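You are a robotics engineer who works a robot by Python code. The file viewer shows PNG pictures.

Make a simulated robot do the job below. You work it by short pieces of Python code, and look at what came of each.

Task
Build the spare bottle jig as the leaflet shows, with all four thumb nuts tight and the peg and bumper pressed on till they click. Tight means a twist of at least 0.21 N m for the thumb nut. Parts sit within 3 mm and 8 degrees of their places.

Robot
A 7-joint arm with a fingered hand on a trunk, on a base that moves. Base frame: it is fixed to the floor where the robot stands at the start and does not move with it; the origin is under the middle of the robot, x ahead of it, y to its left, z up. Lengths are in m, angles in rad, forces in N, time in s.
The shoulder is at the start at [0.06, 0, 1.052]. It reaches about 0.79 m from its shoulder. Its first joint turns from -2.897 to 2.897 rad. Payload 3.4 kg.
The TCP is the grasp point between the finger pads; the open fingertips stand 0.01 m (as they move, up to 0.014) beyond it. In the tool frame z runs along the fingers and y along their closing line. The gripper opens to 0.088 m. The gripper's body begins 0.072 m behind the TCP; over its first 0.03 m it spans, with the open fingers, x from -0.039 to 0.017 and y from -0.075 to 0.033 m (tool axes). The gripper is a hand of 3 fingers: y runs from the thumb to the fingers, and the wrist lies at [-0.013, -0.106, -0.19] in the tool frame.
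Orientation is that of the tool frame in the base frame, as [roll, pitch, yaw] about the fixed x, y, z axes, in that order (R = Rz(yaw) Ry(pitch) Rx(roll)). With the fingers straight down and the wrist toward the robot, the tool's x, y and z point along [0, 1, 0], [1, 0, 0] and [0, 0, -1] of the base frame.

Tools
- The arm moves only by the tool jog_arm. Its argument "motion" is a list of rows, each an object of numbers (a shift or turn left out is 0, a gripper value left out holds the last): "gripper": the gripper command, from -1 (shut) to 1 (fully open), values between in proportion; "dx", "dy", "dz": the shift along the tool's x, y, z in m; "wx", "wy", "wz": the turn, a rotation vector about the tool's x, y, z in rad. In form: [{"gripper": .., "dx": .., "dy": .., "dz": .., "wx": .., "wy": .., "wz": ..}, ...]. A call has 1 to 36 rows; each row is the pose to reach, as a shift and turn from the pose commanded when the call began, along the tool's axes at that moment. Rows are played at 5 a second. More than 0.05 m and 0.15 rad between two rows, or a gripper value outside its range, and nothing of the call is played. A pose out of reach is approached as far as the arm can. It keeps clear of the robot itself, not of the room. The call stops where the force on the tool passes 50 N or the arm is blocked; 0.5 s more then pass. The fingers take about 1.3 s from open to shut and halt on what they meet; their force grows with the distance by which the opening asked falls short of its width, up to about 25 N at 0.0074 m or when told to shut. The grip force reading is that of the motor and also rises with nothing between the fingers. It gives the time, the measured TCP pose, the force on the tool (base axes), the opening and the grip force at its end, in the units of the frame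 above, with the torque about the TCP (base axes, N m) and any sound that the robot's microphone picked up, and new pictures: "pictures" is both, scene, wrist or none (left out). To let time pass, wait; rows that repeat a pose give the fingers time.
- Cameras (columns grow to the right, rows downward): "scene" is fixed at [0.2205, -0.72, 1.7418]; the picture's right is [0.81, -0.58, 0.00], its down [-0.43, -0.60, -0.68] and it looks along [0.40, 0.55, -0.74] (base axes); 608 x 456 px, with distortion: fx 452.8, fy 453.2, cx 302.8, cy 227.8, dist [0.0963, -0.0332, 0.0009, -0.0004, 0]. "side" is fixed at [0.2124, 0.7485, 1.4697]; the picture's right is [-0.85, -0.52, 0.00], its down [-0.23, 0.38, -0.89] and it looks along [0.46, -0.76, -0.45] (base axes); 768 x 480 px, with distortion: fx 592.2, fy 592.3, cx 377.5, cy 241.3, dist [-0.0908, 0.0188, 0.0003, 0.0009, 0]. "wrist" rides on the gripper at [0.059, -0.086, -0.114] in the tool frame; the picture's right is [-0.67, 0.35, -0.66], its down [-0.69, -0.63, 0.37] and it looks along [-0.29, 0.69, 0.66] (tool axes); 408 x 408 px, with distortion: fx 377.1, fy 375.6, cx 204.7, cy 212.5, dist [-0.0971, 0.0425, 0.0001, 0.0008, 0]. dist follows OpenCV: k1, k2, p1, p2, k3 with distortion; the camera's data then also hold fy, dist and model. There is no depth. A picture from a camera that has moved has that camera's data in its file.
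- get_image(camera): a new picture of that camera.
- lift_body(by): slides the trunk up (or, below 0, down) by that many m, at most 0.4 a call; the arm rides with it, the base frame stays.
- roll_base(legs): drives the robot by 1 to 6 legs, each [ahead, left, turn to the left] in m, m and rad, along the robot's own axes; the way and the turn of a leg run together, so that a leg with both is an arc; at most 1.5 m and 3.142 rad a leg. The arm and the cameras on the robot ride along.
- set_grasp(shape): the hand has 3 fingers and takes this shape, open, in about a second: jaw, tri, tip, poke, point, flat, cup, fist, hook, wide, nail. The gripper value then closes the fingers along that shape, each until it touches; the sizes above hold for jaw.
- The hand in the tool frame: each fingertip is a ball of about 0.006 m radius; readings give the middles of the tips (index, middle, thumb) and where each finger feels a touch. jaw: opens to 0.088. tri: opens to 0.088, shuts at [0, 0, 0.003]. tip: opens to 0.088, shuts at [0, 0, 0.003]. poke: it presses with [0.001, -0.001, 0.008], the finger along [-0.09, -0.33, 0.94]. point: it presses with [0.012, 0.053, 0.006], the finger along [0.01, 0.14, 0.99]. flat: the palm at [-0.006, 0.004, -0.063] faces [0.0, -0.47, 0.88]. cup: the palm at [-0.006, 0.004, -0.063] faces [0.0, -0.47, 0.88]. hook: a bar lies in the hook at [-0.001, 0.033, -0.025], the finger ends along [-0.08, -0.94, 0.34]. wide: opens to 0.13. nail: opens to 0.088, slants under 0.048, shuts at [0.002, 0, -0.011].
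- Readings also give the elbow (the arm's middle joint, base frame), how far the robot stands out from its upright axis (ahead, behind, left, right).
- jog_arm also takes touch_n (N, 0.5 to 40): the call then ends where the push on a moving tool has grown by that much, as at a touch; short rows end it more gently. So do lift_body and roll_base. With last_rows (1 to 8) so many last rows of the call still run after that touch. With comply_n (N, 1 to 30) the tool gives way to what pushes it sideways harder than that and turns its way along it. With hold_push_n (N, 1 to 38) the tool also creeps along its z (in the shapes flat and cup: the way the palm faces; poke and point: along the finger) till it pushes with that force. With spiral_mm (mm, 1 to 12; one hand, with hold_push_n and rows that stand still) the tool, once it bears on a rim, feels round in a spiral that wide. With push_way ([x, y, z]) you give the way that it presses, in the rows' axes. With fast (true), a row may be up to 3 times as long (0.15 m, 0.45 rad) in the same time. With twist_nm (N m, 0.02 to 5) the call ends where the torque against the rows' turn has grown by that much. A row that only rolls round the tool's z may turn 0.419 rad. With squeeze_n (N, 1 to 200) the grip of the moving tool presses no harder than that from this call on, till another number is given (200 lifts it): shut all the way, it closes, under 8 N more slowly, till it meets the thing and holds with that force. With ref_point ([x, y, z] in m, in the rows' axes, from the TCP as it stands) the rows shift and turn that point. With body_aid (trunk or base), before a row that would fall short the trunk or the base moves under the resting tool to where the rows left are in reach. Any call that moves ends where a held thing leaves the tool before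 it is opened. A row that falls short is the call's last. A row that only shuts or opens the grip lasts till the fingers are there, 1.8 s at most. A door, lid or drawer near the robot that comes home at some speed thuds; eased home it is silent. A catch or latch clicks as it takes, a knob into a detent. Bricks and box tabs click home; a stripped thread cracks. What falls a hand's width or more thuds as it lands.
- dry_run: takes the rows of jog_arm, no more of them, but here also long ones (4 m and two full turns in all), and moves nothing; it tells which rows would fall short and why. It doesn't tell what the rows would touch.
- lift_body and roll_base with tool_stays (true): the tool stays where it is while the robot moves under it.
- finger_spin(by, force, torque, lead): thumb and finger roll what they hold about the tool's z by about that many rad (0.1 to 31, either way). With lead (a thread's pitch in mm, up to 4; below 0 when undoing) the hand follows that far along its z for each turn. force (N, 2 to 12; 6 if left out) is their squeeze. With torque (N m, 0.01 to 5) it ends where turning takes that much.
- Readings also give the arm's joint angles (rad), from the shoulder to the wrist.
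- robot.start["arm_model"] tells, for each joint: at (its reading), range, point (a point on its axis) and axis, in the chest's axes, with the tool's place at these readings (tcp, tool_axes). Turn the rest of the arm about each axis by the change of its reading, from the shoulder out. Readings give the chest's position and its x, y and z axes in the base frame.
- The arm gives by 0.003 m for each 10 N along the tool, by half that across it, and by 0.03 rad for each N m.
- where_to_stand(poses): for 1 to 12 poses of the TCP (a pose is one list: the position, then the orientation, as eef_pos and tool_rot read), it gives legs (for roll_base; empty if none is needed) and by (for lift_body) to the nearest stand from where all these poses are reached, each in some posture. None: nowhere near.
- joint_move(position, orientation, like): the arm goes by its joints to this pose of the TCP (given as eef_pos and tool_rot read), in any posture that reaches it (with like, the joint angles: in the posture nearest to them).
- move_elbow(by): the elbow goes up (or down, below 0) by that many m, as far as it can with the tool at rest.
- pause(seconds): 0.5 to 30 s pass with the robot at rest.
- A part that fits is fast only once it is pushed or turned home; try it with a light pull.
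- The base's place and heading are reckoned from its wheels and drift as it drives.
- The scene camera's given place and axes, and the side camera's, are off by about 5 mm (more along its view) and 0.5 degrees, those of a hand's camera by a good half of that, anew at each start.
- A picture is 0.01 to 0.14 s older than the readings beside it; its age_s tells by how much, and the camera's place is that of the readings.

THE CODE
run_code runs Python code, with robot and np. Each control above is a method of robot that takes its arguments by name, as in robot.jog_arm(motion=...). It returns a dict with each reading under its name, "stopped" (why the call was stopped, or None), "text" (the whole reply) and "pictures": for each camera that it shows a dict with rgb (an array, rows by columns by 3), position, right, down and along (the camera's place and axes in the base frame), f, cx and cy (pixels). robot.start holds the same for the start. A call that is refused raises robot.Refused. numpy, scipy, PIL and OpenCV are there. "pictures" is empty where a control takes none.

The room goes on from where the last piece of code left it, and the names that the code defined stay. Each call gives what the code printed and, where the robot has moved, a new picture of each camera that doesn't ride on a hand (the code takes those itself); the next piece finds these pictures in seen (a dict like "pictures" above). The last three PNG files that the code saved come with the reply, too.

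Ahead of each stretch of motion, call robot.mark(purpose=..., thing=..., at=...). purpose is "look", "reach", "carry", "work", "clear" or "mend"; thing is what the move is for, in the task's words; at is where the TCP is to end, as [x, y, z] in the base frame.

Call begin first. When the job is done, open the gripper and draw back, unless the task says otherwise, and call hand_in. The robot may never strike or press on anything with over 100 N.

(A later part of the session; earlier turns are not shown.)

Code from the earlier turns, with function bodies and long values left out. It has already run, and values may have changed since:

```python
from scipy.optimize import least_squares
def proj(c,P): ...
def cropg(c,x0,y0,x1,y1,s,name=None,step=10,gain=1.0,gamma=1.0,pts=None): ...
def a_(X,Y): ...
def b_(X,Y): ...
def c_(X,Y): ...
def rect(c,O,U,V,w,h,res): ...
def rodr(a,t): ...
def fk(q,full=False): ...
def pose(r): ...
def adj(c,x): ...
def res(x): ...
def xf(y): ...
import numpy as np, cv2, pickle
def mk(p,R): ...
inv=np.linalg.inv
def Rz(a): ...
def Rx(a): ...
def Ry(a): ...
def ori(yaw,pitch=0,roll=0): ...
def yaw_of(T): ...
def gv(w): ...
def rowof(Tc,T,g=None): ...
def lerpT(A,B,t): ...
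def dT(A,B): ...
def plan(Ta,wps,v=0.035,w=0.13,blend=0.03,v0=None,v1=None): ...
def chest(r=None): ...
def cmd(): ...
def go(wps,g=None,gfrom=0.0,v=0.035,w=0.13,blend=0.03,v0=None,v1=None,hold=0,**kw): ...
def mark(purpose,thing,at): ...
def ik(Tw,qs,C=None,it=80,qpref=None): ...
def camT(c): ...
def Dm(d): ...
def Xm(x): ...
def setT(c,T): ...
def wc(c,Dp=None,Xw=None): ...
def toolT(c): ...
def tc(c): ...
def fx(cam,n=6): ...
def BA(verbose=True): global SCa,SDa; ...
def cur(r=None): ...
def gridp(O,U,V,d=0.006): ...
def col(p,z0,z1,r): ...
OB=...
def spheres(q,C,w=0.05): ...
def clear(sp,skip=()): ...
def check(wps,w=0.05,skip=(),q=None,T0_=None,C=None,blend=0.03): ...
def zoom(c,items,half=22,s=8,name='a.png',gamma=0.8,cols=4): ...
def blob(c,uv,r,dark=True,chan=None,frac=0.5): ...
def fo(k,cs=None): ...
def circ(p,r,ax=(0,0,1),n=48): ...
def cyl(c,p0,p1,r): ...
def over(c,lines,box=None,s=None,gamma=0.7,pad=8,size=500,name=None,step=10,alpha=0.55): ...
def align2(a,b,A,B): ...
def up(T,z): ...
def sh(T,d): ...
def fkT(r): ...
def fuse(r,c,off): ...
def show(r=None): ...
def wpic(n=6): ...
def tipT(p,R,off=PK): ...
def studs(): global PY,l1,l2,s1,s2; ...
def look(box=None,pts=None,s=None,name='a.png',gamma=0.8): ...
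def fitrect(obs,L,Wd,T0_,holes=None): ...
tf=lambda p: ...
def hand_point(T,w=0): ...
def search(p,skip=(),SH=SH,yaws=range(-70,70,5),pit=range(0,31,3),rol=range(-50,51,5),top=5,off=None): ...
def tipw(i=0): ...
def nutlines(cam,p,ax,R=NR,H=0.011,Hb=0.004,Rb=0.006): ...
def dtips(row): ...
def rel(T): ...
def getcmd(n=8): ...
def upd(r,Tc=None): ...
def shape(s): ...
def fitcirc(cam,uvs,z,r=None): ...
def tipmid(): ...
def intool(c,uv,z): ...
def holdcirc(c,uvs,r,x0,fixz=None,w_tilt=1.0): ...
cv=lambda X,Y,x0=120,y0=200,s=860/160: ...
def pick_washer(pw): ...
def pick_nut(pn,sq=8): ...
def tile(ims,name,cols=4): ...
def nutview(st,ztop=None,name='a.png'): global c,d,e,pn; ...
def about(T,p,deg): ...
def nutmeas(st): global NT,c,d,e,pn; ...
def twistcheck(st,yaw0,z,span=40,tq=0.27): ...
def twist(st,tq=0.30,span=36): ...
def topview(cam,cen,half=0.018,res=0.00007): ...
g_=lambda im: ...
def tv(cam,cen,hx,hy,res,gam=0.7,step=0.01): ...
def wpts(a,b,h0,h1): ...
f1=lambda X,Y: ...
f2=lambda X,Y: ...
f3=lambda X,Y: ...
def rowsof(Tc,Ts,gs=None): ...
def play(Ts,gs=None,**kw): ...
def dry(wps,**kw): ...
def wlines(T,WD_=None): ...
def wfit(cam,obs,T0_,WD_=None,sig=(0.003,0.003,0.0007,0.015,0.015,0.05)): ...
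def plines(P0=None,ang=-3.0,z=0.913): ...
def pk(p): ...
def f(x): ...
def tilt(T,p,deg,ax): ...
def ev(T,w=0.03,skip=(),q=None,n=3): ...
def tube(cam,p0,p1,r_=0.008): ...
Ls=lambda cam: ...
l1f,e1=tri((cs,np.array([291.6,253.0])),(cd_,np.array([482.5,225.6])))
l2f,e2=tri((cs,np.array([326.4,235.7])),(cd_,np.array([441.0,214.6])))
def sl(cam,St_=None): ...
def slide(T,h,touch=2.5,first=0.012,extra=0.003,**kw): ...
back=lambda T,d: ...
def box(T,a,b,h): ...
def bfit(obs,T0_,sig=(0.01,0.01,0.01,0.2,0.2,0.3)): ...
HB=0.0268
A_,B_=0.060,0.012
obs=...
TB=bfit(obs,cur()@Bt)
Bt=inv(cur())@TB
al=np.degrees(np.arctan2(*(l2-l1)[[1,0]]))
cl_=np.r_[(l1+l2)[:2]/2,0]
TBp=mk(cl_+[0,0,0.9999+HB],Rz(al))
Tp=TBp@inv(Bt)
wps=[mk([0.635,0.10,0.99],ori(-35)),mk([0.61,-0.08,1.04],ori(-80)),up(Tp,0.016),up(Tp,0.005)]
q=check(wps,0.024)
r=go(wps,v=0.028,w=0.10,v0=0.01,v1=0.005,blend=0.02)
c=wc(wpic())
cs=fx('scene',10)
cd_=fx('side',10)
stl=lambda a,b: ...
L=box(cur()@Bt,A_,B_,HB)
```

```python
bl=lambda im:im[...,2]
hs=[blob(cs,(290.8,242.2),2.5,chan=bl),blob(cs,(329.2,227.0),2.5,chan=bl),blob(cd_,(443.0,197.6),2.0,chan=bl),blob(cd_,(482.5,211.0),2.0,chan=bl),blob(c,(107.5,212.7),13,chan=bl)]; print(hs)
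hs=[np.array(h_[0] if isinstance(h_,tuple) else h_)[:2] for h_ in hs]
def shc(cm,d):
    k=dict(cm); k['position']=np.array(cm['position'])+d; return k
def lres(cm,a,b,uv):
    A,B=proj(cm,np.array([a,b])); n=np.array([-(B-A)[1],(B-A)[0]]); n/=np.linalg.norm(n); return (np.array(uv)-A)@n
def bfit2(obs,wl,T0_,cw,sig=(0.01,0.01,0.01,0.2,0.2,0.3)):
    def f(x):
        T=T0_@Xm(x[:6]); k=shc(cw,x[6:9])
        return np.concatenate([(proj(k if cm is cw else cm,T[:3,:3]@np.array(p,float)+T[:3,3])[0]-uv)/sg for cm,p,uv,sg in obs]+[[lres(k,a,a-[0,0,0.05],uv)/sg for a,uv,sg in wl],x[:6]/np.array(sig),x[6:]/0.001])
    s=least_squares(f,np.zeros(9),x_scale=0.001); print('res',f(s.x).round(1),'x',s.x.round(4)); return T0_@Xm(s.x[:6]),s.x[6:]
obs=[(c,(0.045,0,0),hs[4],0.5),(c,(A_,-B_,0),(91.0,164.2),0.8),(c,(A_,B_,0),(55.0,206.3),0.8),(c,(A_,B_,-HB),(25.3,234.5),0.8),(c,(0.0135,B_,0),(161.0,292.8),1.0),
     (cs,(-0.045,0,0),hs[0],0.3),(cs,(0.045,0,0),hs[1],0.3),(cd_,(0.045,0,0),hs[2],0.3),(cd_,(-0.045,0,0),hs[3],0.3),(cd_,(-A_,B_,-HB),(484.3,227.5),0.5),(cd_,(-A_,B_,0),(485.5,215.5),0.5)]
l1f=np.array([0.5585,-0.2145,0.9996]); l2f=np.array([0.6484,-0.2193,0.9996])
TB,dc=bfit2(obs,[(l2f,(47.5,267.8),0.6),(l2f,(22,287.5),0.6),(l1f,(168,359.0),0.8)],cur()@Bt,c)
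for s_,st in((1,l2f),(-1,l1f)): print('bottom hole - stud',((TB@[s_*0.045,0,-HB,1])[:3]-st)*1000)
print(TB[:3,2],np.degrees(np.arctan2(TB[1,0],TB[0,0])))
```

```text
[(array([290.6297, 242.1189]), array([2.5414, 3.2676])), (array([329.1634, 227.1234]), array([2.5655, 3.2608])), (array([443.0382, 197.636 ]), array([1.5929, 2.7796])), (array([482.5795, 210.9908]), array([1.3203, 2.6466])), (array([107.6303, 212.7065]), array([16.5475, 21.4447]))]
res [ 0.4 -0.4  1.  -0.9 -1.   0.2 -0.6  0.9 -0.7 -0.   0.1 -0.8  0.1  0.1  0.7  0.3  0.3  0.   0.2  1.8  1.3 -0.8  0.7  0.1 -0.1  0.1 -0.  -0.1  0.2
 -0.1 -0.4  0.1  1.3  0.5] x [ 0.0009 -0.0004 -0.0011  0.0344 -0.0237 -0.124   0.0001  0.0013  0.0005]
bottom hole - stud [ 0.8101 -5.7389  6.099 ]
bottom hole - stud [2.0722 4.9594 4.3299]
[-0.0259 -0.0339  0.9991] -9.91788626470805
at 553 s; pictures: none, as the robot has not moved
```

```python
alf=np.degrees(np.arctan2(*(l2f-l1f)[[1,0]]))
TBp=mk(np.r_[(l1f+l2f)[:2]/2,0.9996+HB],Rz(alf))
Tn=up(TBp,0.003)@inv(TB)@cmd()
Bt=inv(cur())@TB
r=go([Tn],v=0.003,w=0.035,hold=1); print(r['fingertips'])
c=wc(wpic()); cs=fx('scene',10); cd_=fx('side',10)
def bmeas(T,ex=(),wl=(),chan=bl):
    obs=[]
    for cm,rad,sg in((cs,2.5,0.3),(cd_,2.0,0.3)):
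        for s_ in(1,-1):
            uv=proj(cm,(T@[s_*0.045,0,0,1])[:3])[0]; b=blob(cm,uv,rad,chan=chan)[0]; b=blob(cm,b,rad,chan=chan)[0]; obs.append((cm,(s_*0.045,0,0),b,sg)); print((b-uv).round(1),end=' ')
    uv=proj(c,(T@[0.045,0,0,1])[:3])[0]; b=blob(c,uv,14,chan=chan)[0]; b=blob(c,b,13,chan=chan)[0]; obs.append((c,(0.045,0,0),b,0.5)); print((b-uv).round(1))
    return obs
obs=bmeas(cur()@Bt)
L=box(cur()@Bt,A_,B_,HB)
tile([cropg(c,10,160,190,370,4.4,step=10,gamma=0.7),over(cd_,L+stl(l1f,l2f),size=780,alpha=0.3)],'a.png',2)
```

```text
t555.0 p [ 0.6045 -0.2199  1.0237] yaw-96.3 z [-0.008 -0.032 -0.999] F [0.5, 1.7, -1.0] M [0.02, 0.01, -0.07] w 0.0143 gf 19.8 q [-0.07, 0.52, -0.87, 1.53, -0.22, 0.87, 1.09] stop: - {'touch': [[0.009, 0.0094, 0.0026], [-0.0094, 0.0064, 0.0034], [0.0053, -0.0159, 0.0032]]}
   meas-cmd mm [ 0.7 -0.1  1.2] deg 0.19 spread 0.2
[[0.008, 0.0116, 0.0043], [-0.0095, 0.0097, 0.0032], [0.0057, -0.019, 0.0019]]
pic 89
[-5.1 -5. ] [1.3 2.8] [0.4 1.8] [ 0.5 -2.1] [-9.3  7.3]
at 555 s; pictures: scene, side, a.png
```

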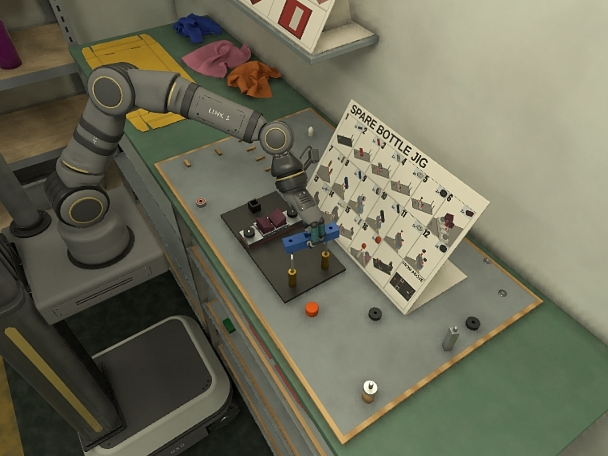

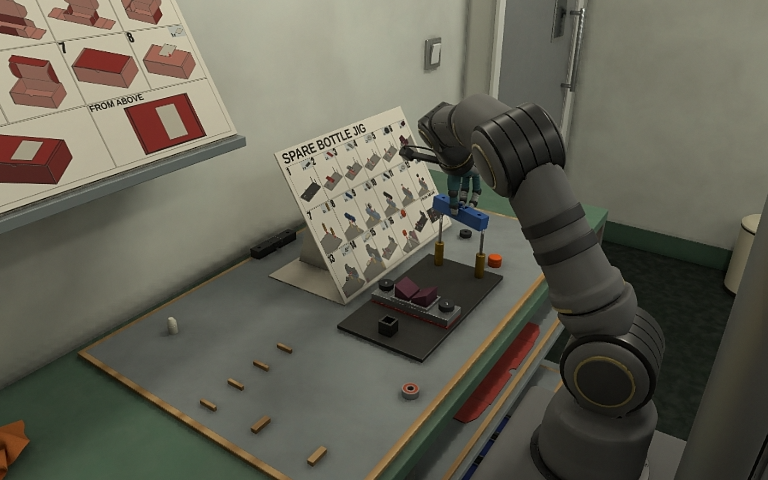

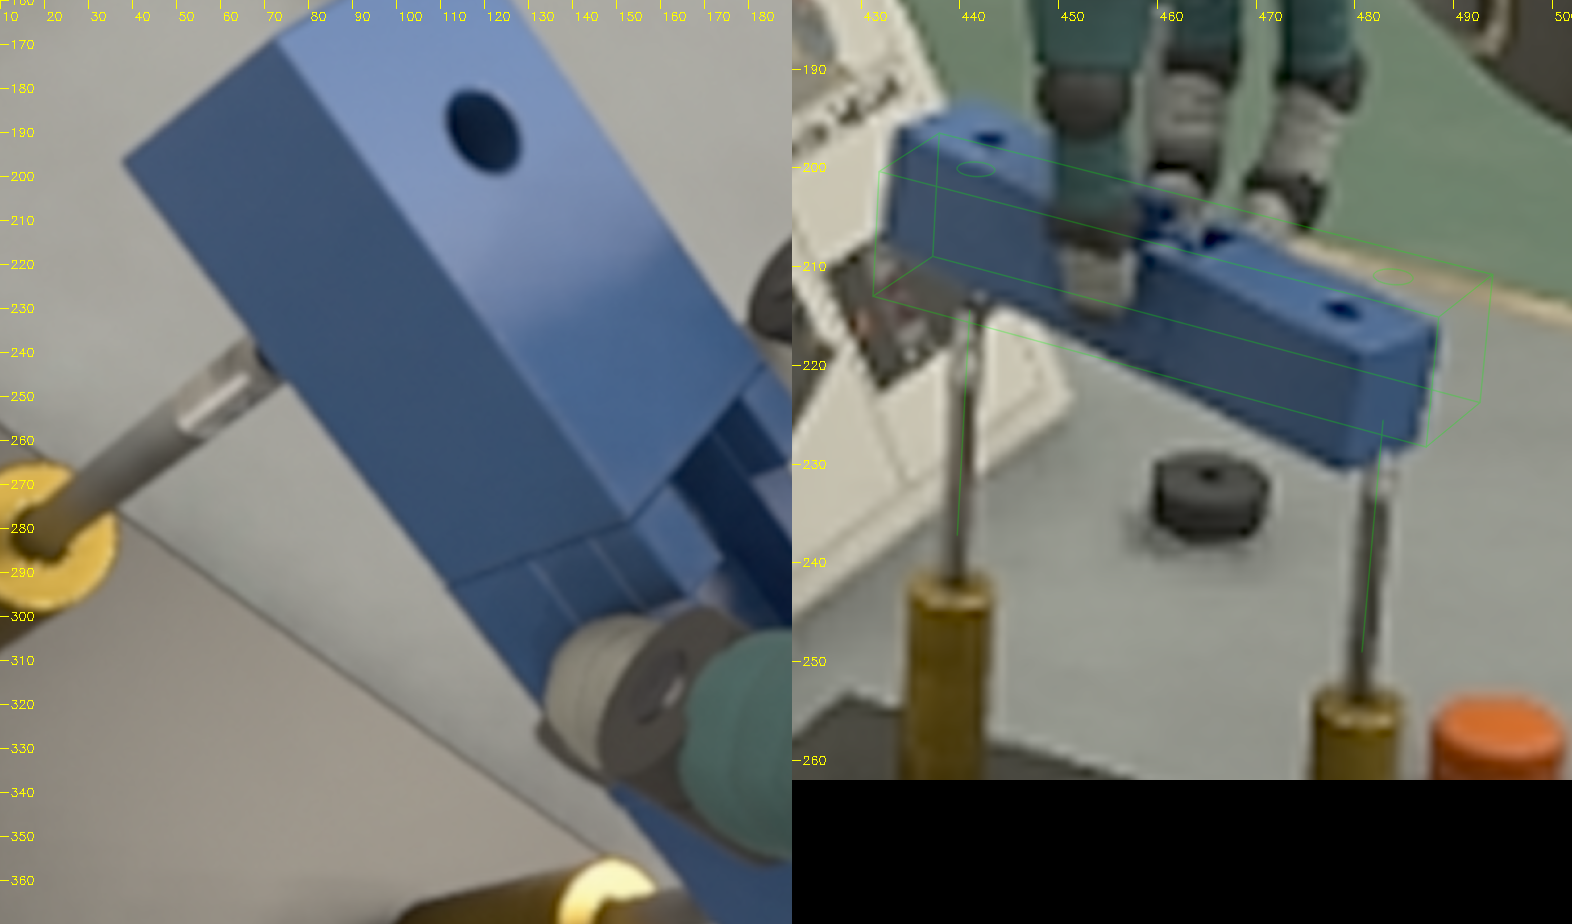

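```python
tile([cropg(c,20,130,200,320,4.4,step=10,gamma=0.7),cropg(cs,275,215,345,275,11,step=5,gamma=0.7)],'a.png')
tile([cropg(cd_,428,190,498,240,14,step=5,gamma=0.6)],'b.png')
```

```text
at 555 s; pictures: a.png, b.png
```

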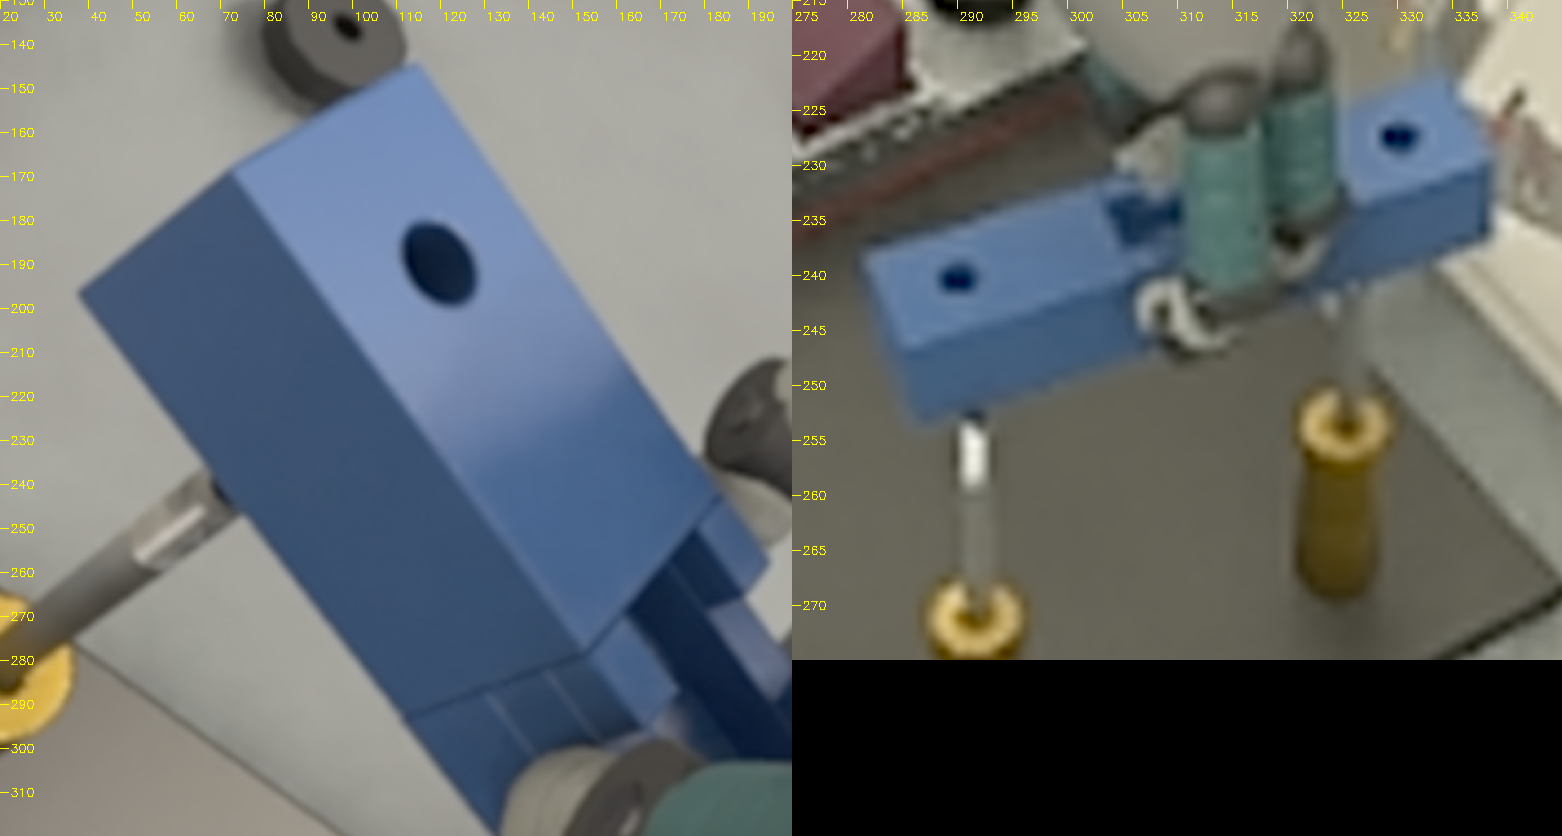

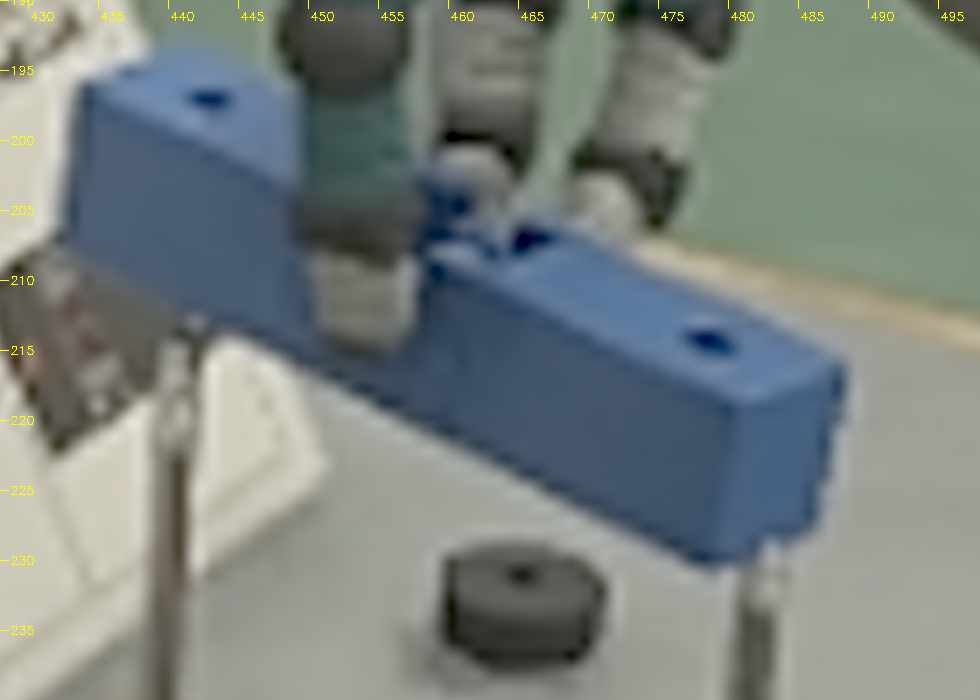

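```python
hs=[blob(cs,(290.0,240.2),2.5,chan=bl)[0],blob(cs,(330.2,227.3),2.5,chan=bl)[0],blob(cd_,(443.0,197.1),2.0,chan=bl)[0],blob(cd_,(478.8,214.4),2.0,chan=bl)[0],blob(c,(119.8,190),13,chan=bl)[0]]
obs=[(c,(0.045,0,0),hs[4],0.5),(c,(A_,-B_,0),(114.3,143.8),0.8),(c,(A_,B_,0),(72.3,168.8),0.8),(c,(A_,B_,-HB),(37.5,196.5),0.8),(c,(0.0135,B_,0),(153.0,278.3),1.0),(c,(0.0135,B_,-HB),(111.5,293.3),1.0),(c,(0.0135,-B_,0),(183.5,242.0),1.0),
     (cs,(-0.045,0,0),hs[0],0.3),(cs,(0.045,0,0),hs[1],0.3),(cd_,(0.045,0,0),hs[2],0.3),(cd_,(-0.045,0,0),hs[3],0.3),(cd_,(-A_,B_,-HB),(479,230.8),0.5),(cd_,(-A_,B_,0),(480.5,219.0),0.5)]
TB,dc=bfit2(obs,[(l2f,(50.5,255.5),0.6),(l2f,(25,276.5),0.6)],cur()@Bt,c)
for s_,st in((1,l2f),(-1,l1f)): print('bottom hole - stud',((TB@[s_*0.045,0,-HB,1])[:3]-st)*1000)
print(TB[:3,2],np.degrees(np.arctan2(TB[1,0],TB[0,0])))
print(inv(cur())@TB)
```

```text
res [ 0.2 -0.2  1.6 -0.3 -1.1 -0.4 -0.9  1.4 -0.4 -0.2 -1.2 -0.3  1.1 -0.5 -0.4 -0.7  0.6  0.3  0.7  0.1  0.7 -0.5  0.   2.2  1.2 -0.   1.3 -0.3  0.3
  0.1 -0.   0.  -0.3 -0.8 -0.3  1.6  0.6] x [ 0.0028  0.0013 -0.0004  0.0079 -0.0696 -0.2336 -0.0003  0.0016  0.0006]
bottom hole - stud [ 3.0867 -9.171   6.2444]
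bottom hole - stud [ 7.0369 11.9643 -0.0793]
[-0.0717  0.0056  0.9974] -16.79116011746843
[[ 0.9804  0.1813 -0.0768  0.0016]
 [ 0.1843 -0.9823  0.0347 -0.0045]
 [-0.0691 -0.0481 -0.9964 -0.0058]
 [ 0.      0.      0.      1.    ]]
at 555 s; pictures: none, as the robot has not moved
```

```python
Bt=inv(cur())@TB
T=up(cmd(),0.007)
r=play([up(cmd(),0.002),up(cmd(),0.005),T,T,T,T,T],[-1]*7,squeeze_n=11); print(r['fingertips'])
c=wc(wpic()); cs=fx('scene',10); cd_=fx('side',10)
tile([cropg(c,10,130,200,340,4.2,step=10,gamma=0.7),np.vstack([cropg(cs,275,215,345,260,11,step=5,gamma=0.7),cropg(cd_,428,185,498,230,11,step=5,gamma=0.6)])],'a.png')
```

```text
t557.0 p [ 0.6041 -0.2204  1.0302] yaw-96.3 z [-0.007 -0.034 -0.999] F [0.1, -0.9, -1.9] M [-0.02, 0.01, -0.02] w 0.0167 gf 11.0 q [-0.07, 0.51, -0.87, 1.52, -0.22, 0.88, 1.09] stop: - {'mean force': [-0.09, 0.36, -1.64], 'touch': [[0.0054, 0.0077, 0.0033], [-0.0088, 0.0094, 0.0036], [-0.0013, -0.0161, 0.0018]]}
   meas-cmd mm [ 0.3 -0.7  0.6] deg 0.17 spread 0.6
[[0.0056, 0.0109, 0.0031], [-0.0091, 0.0128, 0.0046], [-0.0024, -0.0204, 0.0022]]
pic 90
at 557 s; pictures: scene, side, a.png
```

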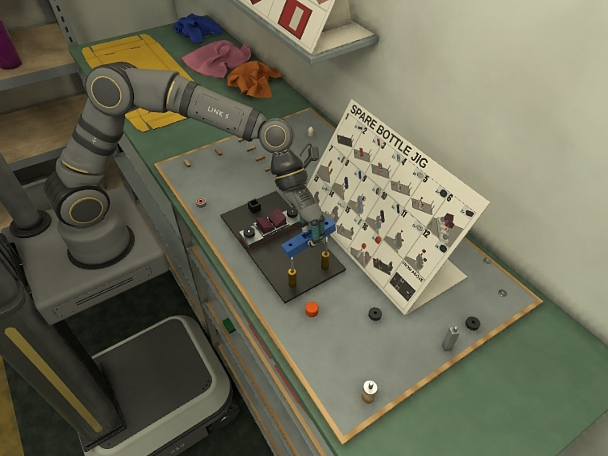

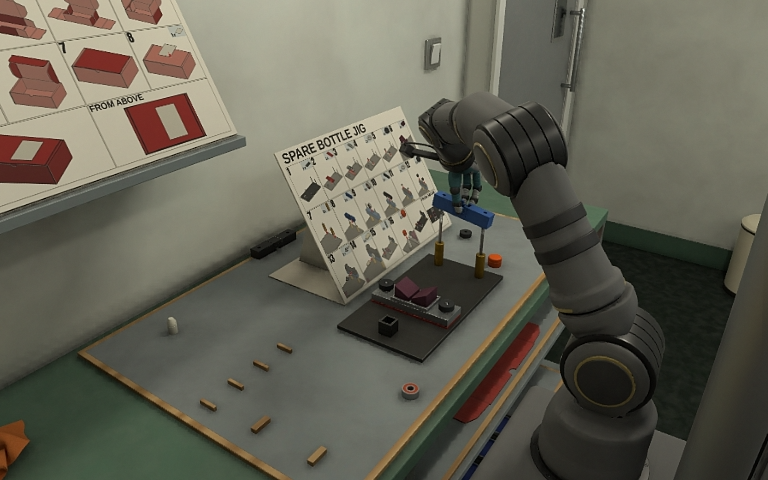

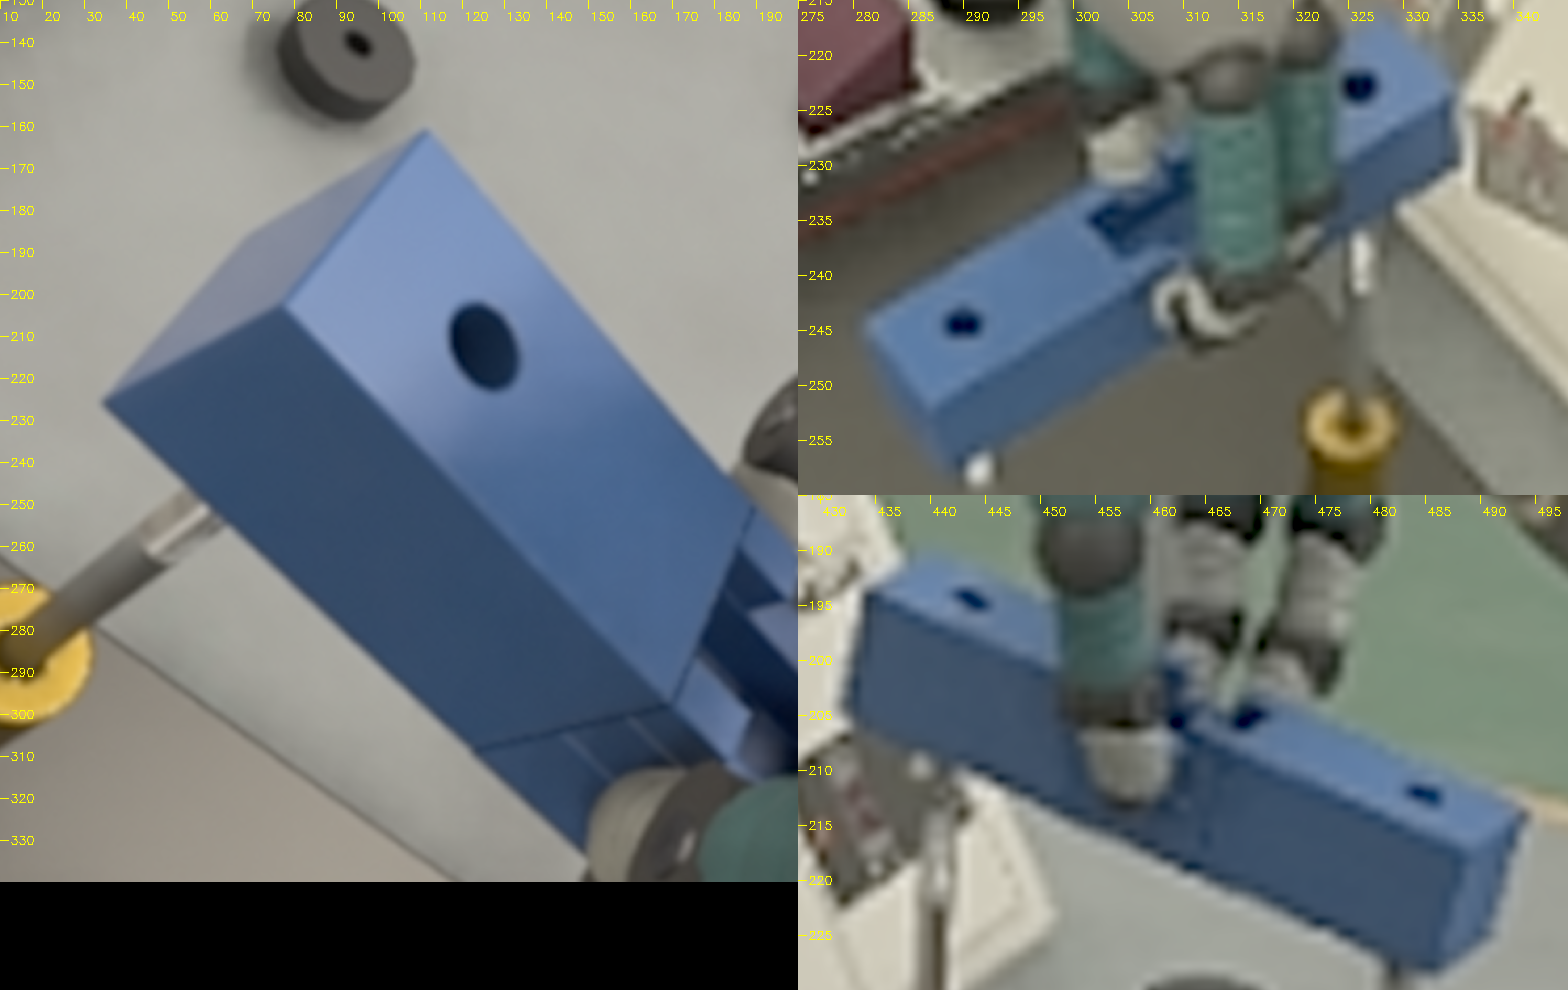

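```python
def bpose(hu,wobs,sobs=(),wl=()):
    hs=[blob(cs,hu[0],2.5,chan=bl)[0],blob(cs,hu[1],2.5,chan=bl)[0],blob(cd_,hu[2],2.0,chan=bl)[0],blob(cd_,hu[3],2.0,chan=bl)[0],blob(c,hu[4],13,chan=bl)[0]]
    obs=[(c,(0.045,0,0),hs[4],0.5),(cs,(-0.045,0,0),hs[0],0.3),(cs,(0.045,0,0),hs[1],0.3),(cd_,(0.045,0,0),hs[2],0.3),(cd_,(-0.045,0,0),hs[3],0.3)]+[(c,p,uv,0.9) for p,uv in wobs]+[(cd_,p,uv,0.5) for p,uv in sobs]
    TB,dc=bfit2(obs,[(l2f,uv,0.6) for uv in wl],cur()@Bt,c)
    for s_,st in((1,l2f),(-1,l1f)): print('bottom hole - stud',((TB@[s_*0.045,0,-HB,1])[:3]-st)*1000)
    print(TB[:3,2],np.degrees(np.arctan2(TB[1,0],TB[0,0]))); print(inv(cur())@TB); return TB
TB=bpose([(290,244.4),(326,222.8),(443.7,194.3),(484.7,212.2),(125.2,212.5)],[((A_,-B_,0),(111.5,160.3)),((A_,B_,0),(77.5,202.3)),((A_,B_,-HB),(34,225.7)),((0.0135,B_,0),(169.5,297.8)),((0.0135,B_,-HB),(122.3,308.5)),((0.0135,-B_,0),(190,250.5))],[((-A_,B_,-HB),(486,228.8)),((-A_,B_,0),(488.3,217))],[(45,262)])
```

```text
res [ 0.7 -0.1 -0.5 -0.9  1.5  0.5  0.1 -0.   0.2 -0.5  1.1 -0.  -1.1  0.3 -0.9  0.9  0.1 -0.2 -1.3 -0.1  0.7 -0.8 -0.1  1.7  2.   0.2  0.2 -0.5 -0.2
 -0.   0.2 -0.4  0.7  0.3  1.4  0.2] x [-0.0055 -0.0021 -0.0001  0.0327 -0.0752  0.2164  0.0003  0.0014  0.0002]
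bottom hole - stud [ 0.4326 -0.1328 16.0842]
bottom hole - stud [1.6225 1.8548 2.5028]
[-0.1521 -0.0103  0.9883] -4.3754254135329465
[[ 0.9875 -0.0364 -0.1534 -0.0042]
 [-0.0273 -0.9978  0.0612 -0.0035]
 [-0.1553 -0.0563 -0.9863 -0.0053]
 [ 0.      0.      0.      1.    ]]
at 557 s; pictures: none, as the robot has not moved
```

```python
Bt=inv(cur())@TB
hn=(TB@[-0.045,0,-HB,1])[:3]; hf=(TB@[0.045,0,-HB,1])[:3]
T0_=cmd()
T1=sh(about(T0_,hn,1.2),np.r_[(l1f-hn)[:2],0])
Ts=[up(T0_,0.0012),up(T1,0.0015),up(T1,0.001),up(T1,0.0)]+[sh(T1,[0.00006*k*1.5,0,-0.0015*k]) for k in range(1,9)]
r=play(Ts+[Ts[-1]]*2,touch_n=3); print(r['fingertips'])
c=wc(wpic()); cs=fx('scene',10); cd_=fx('side',10)
tile([cropg(c,10,130,200,340,4.2,step=10,gamma=0.7),np.vstack([cropg(cs,275,218,345,263,11,step=5,gamma=0.7),cropg(cd_,428,190,498,235,11,step=5,gamma=0.6)])],'a.png')
```

```text
t560.0 p [ 0.603  -0.2215  1.0198] yaw-95.2 z [-0.008 -0.034 -0.999] F [-0.6, 0.9, 1.2] M [0.04, 0.01, 0.02] w 0.0167 gf 11.5 q [-0.06, 0.51, -0.86, 1.55, -0.22, 0.84, 1.08] stop: - {'mean force': [-0.14, 0.25, 0.84], 'touch': [[0.0045, 0.0089, 0.0032], [-0.0085, 0.0079, 0.0031], [0.0006, -0.0159, 0.0021]]}
   meas-cmd mm [-0.1 -0.7  2.2] deg 0.27 spread 0.5
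[[0.0046, 0.0121, 0.0034], [-0.0092, 0.0117, 0.0042], [0.0006, -0.0205, 0.0023]]
pic 91
at 560 s; pictures: scene, side, a.png
```

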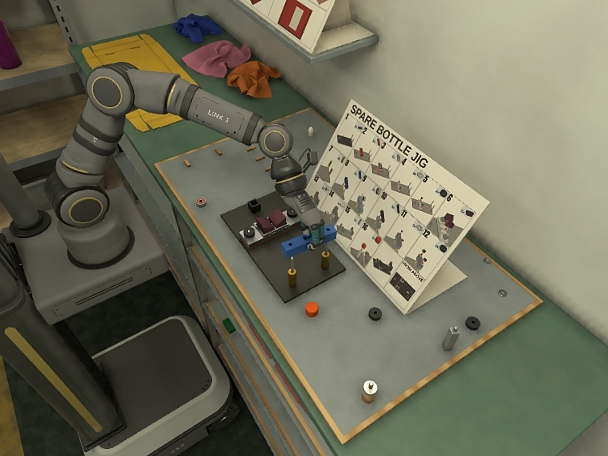

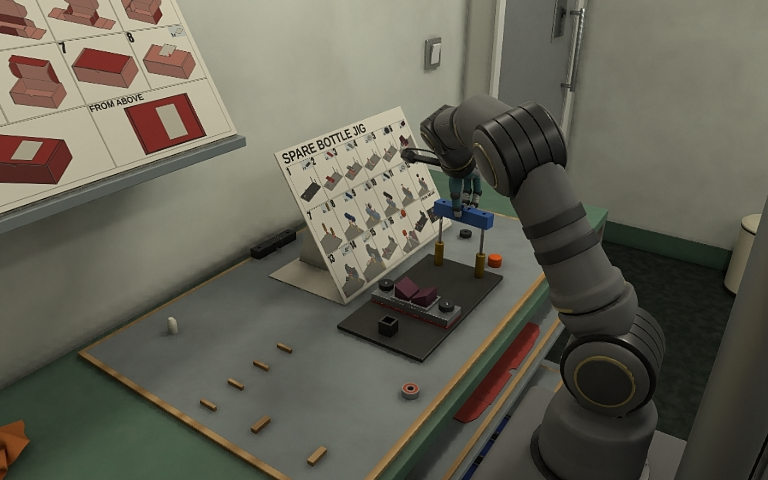

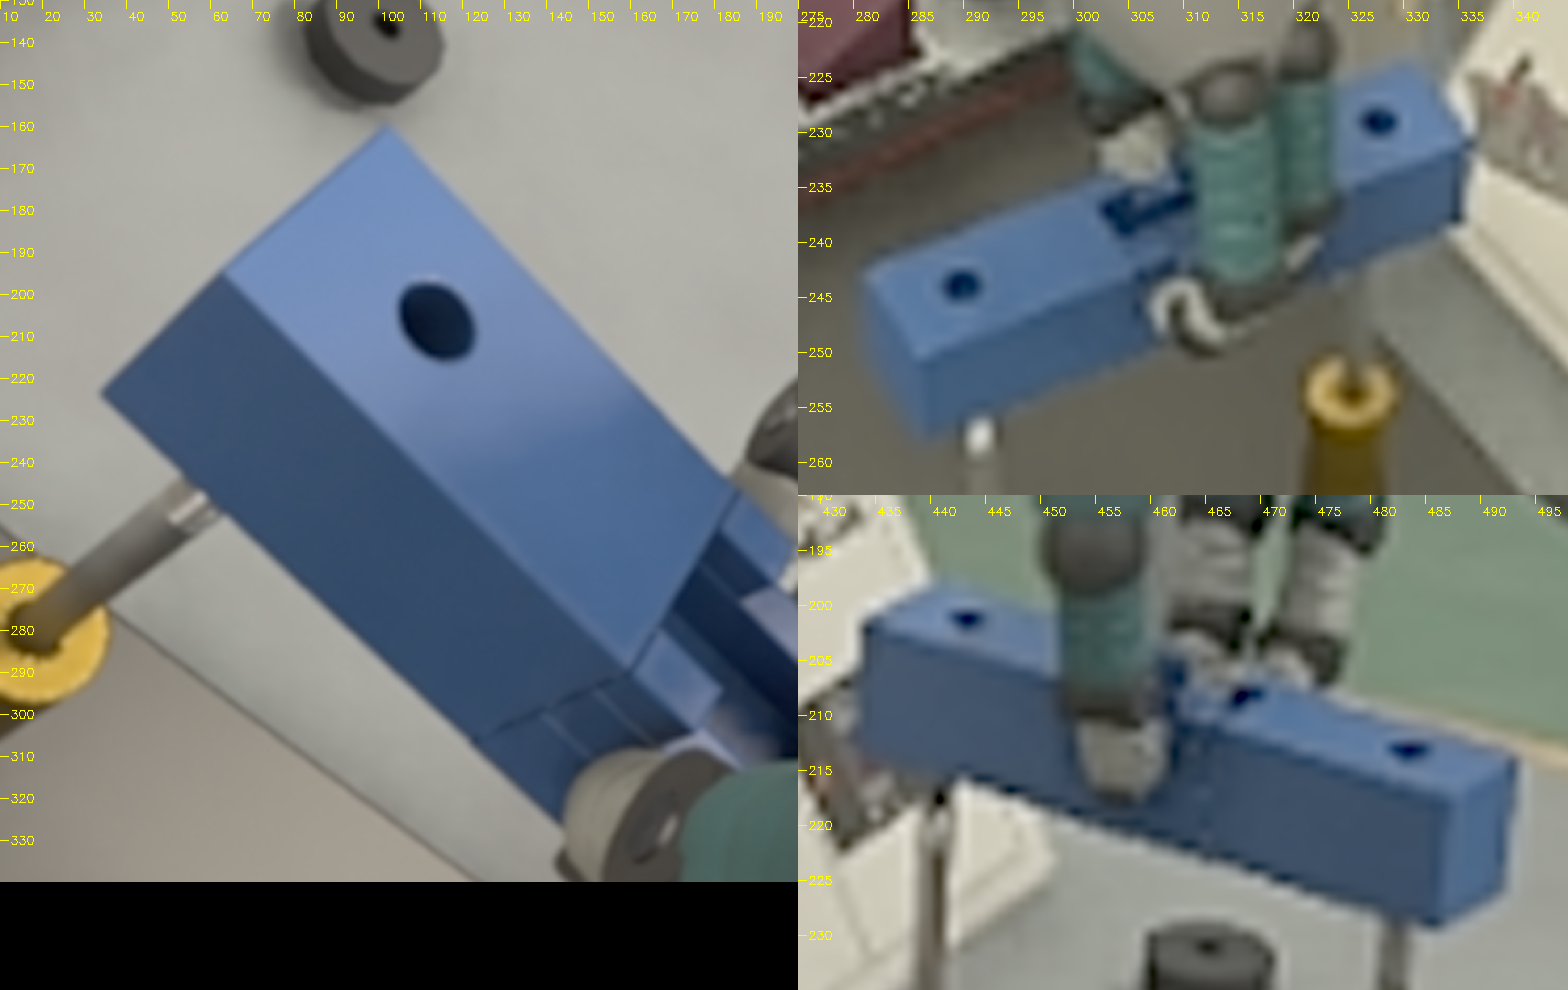

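```python
TB=bpose([(289.8,243.8),(327.8,229),(443.3,201.3),(483.5,213.1),(114,206.5)],[((A_,-B_,0),(102,159)),((A_,B_,0),(62.5,194.5)),((A_,B_,-HB),(33.5,223.5)),((0.0135,B_,0),(160.3,290.3)),((0.0135,B_,-HB),(123,306.3)),((0.0135,-B_,0),(186.3,245.8))],[((-A_,B_,-HB),(485.8,229.8)),((-A_,B_,0),(487,217.5))],[(49,255.5),(25,275)])
```

```text
res [ 0.6 -0.5  0.3 -0.7  0.4 -0.   0.   0.4  0.2 -0.3  1.1 -0.2 -0.9  0.3 -0.3  1.1 -0.5 -0.4 -1.9 -0.1  1.   0.   1.3  1.3  0.9 -0.4  0.6 -0.2  0.3
  0.   0.1 -0.2  0.8 -0.3  0.2  1.  -0.1] x [ 0.0031  0.0003  0.0008 -0.0428  0.161  -0.0884  0.0002  0.001  -0.0001]
bottom hole - stud [-2.0306 -4.9109 -0.6211]
bottom hole - stud [-1.1783  3.3097  0.365 ]
[0.013  0.0131 0.9998] -8.318861161261148
[[ 0.9985  0.0547  0.0073 -0.0012]
 [ 0.0546 -0.9983  0.0206 -0.0039]
 [ 0.0084 -0.0201 -0.9998 -0.0066]
 [ 0.      0.      0.      1.    ]]
at 560 s; pictures: none, as the robot has not moved
```

```python
Bt=inv(cur())@TB
cen=TB[:3,3]; T0_=cmd()
d=np.array([0.0016,0.0008,0]); ang=5.3
Ts=[up(T0_,0.0014)]+[up(sh(about(T0_,cen,ang*t),d*t),0.0018) for t in(0.2,0.45,0.7,0.9,1,1)]
Ts+=[up(Ts[-1],-0.0008)]*2
r=play(Ts); print(r['fingertips'])
c=wc(wpic()); cs=fx('scene',10); cd_=fx('side',10)
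tile([cropg(c,10,130,200,340,4.2,step=10,gamma=0.7),np.vstack([cropg(cs,275,218,345,263,11,step=5,gamma=0.7),cropg(cd_,428,190,498,235,11,step=5,gamma=0.6)])],'a.png')
```

```text
t561.9 p [ 0.6054 -0.2206  1.0195] yaw-89.7 z [-0.006 -0.035 -0.999] F [0.3, 0.3, -1.0] M [-0.04, 0.01, -0.02] w 0.0164 gf 10.7 q [-0.05, 0.47, -0.84, 1.59, -0.23, 0.78, 1.0] stop: - {'touch': [[0.0054, 0.0088, 0.0033], [-0.0096, 0.0083, 0.0036], [0.0, -0.0148, 0.0028]]}
   meas-cmd mm [ 0.4 -0.8  1.1] deg 0.18 spread 0.4
[[0.0045, 0.0121, 0.0042], [-0.0089, 0.0133, 0.0036], [0.0002, -0.0189, 0.0018]]
pic 92
at 562 s; pictures: scene, side, a.png
```

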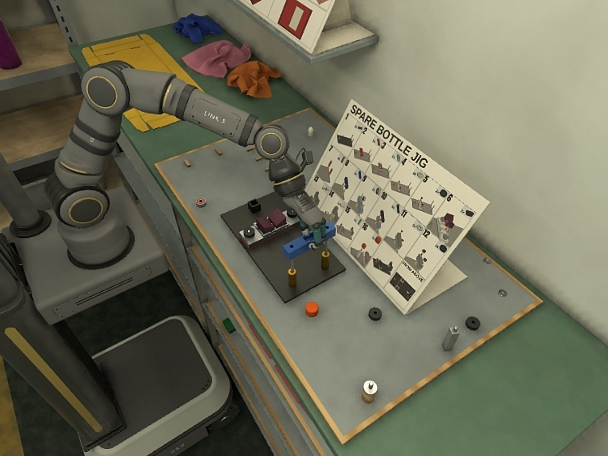

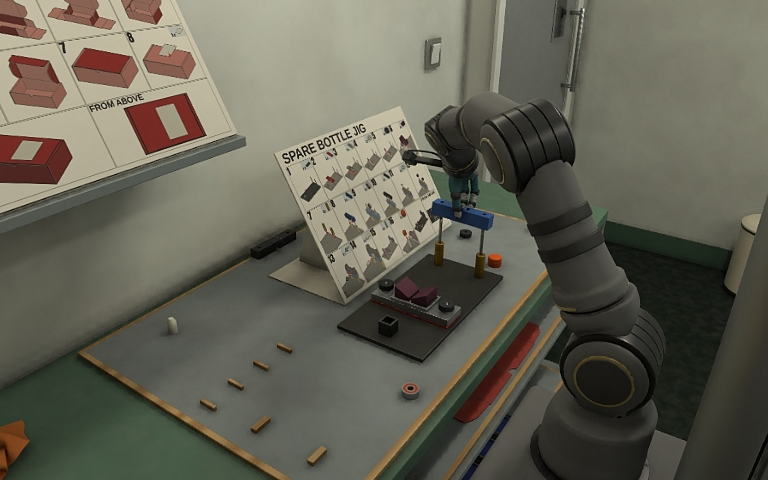

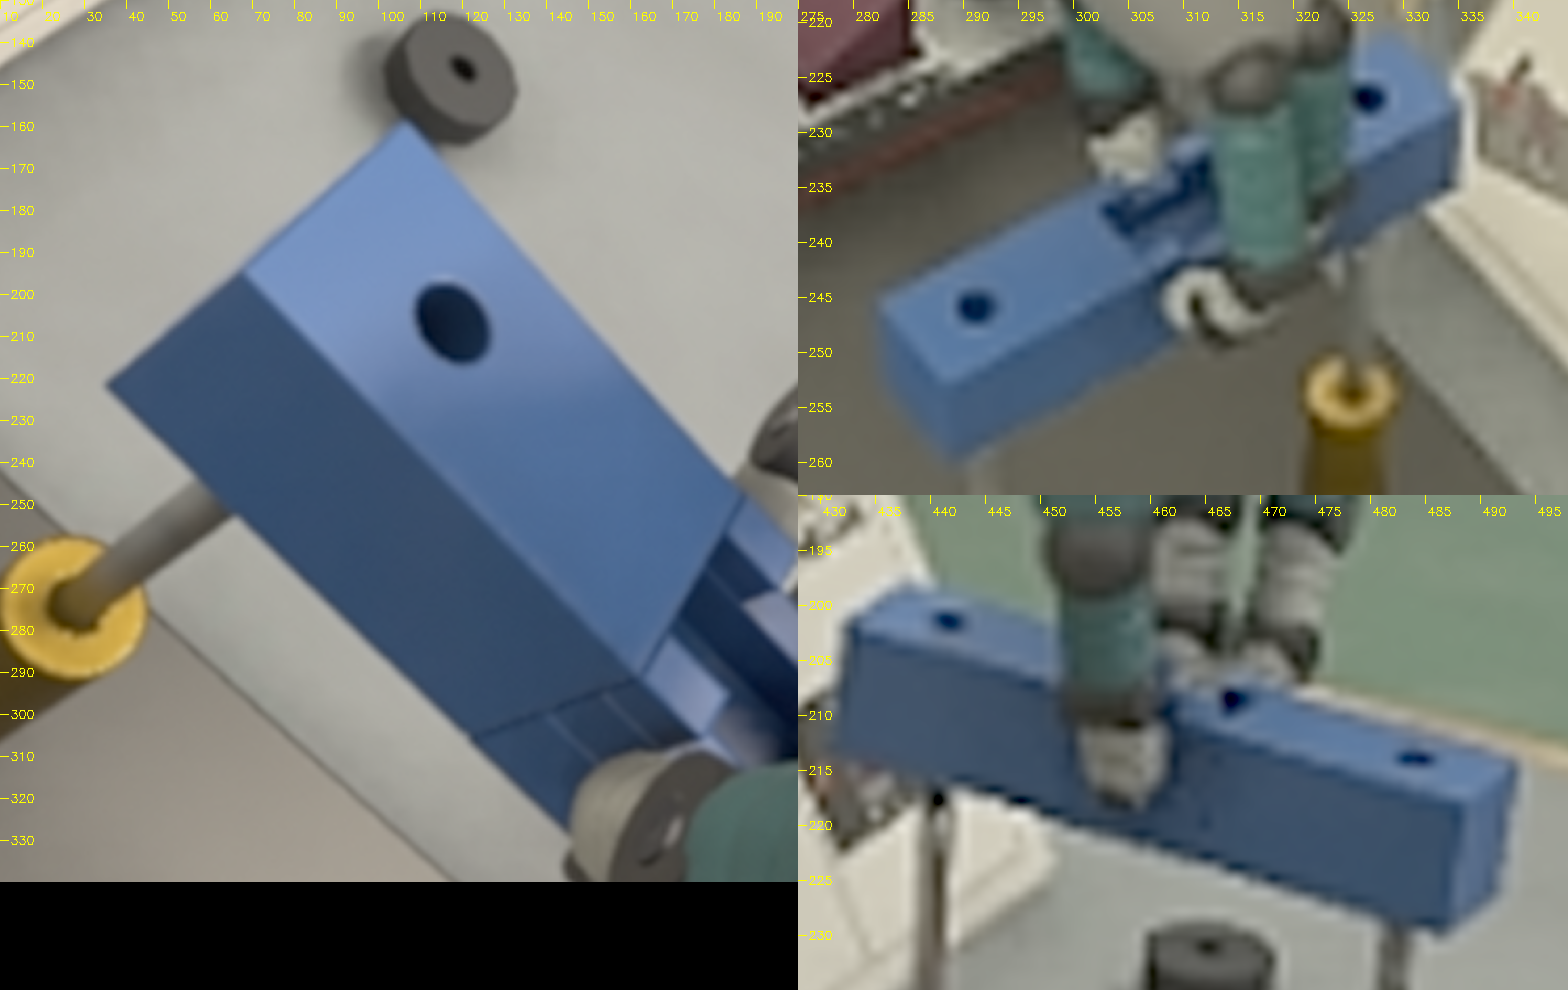

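```python
TB=bpose([(291.2,245.8),(326.8,227),(441.7,201.4),(484.0,213.8),(117.8,207)],[((A_,-B_,0),(106.5,158)),((A_,B_,0),(67.8,194.3)),((A_,B_,-HB),(34.7,221.5)),((0.0135,B_,0),(162,291.3)),((0.0135,B_,-HB),(122.3,305.7)),((0.0135,-B_,0),(187.3,246.8))],[((-A_,B_,-HB),(486.8,230.3)),((-A_,B_,0),(488,218.2))],[(60.5,249.3),(35,269.8)])
```

```text
res [ 0.8 -0.3  0.4 -0.6  3.1 -0.3 -0.6  0.4 -0.2 -0.4  0.8  0.2 -1.1  0.4 -0.2  1.1  0.   0.  -1.6 -0.2  1.2  0.2  0.7  1.6  1.6 -0.   0.1 -1.1 -0.1
 -0.  -0.1  0.  -0.2  0.   0.   1.5  0.3] x [-0.001  -0.0001 -0.0007  0.0063 -0.0494  0.009   0.      0.0015  0.0003]
bottom hole - stud [0.6534 0.6304 0.6445]
bottom hole - stud [ 0.6845 -0.5806 -2.6268]
[-0.0359  0.0108  0.9993] -2.2869181759806705
[[ 0.9981  0.0457 -0.0424 -0.0022]
 [ 0.0467 -0.9986  0.0244 -0.0038]
 [-0.0412 -0.0263 -0.9988 -0.006 ]
 [ 0.      0.      0.      1.    ]]
at 562 s; pictures: none, as the robot has not moved
```

```python
Bt=inv(cur())@TB
T=sh(about(cmd(),TB[:3,3],-0.5),[-0.0002,0,0])
zs=list(np.arange(0.0015,0.022,0.002))+list(np.arange(0.024,0.053,0.004))+[0.055,0.057,0.0585,0.060,0.0615,0.063]
r=play([up(T,-z) for z in zs],touch_n=5); print(r['fingertips'],(cur()@Bt@[0,0,-HB,1])[:3])
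c=wc(wpic()); cs=fx('scene',10); cd_=fx('side',10)
tile([cropg(c,10,130,200,340,4.2,step=10,gamma=0.7),np.vstack([cropg(cs,275,225,345,280,9,step=5,gamma=0.7),cropg(cd_,425,200,495,265,9,step=5,gamma=0.6)])],'a.png')
```

```text
t564.7 p [ 0.6054 -0.2206  1.004 ] yaw-90.2 z [-0.006 -0.035 -0.999] F [0.2, -0.4, -0.6] M [-0.01, 0.03, -0.04] w 0.0165 gf 11.0 q [-0.05, 0.5, -0.84, 1.61, -0.23, 0.74, 1.02] stop: stopped in row 11: the force on the tool changed by as much as was asked; the commanded po {'touch': [[0.0046, 0.0095, 0.0038], [-0.0087, 0.0083, 0.0037], [0.0003, -0.0149, 0.002]]}
   meas-cmd mm [ 0.6 -1.4  1.8] deg 0.28 spread 0.4
[[0.0045, 0.0121, 0.0042], [-0.0089, 0.0133, 0.0036], [0.0002, -0.0189, 0.0018]] [ 0.6042 -0.2168  0.983 ]
pic 93
at 565 s; pictures: scene, side, a.png
```

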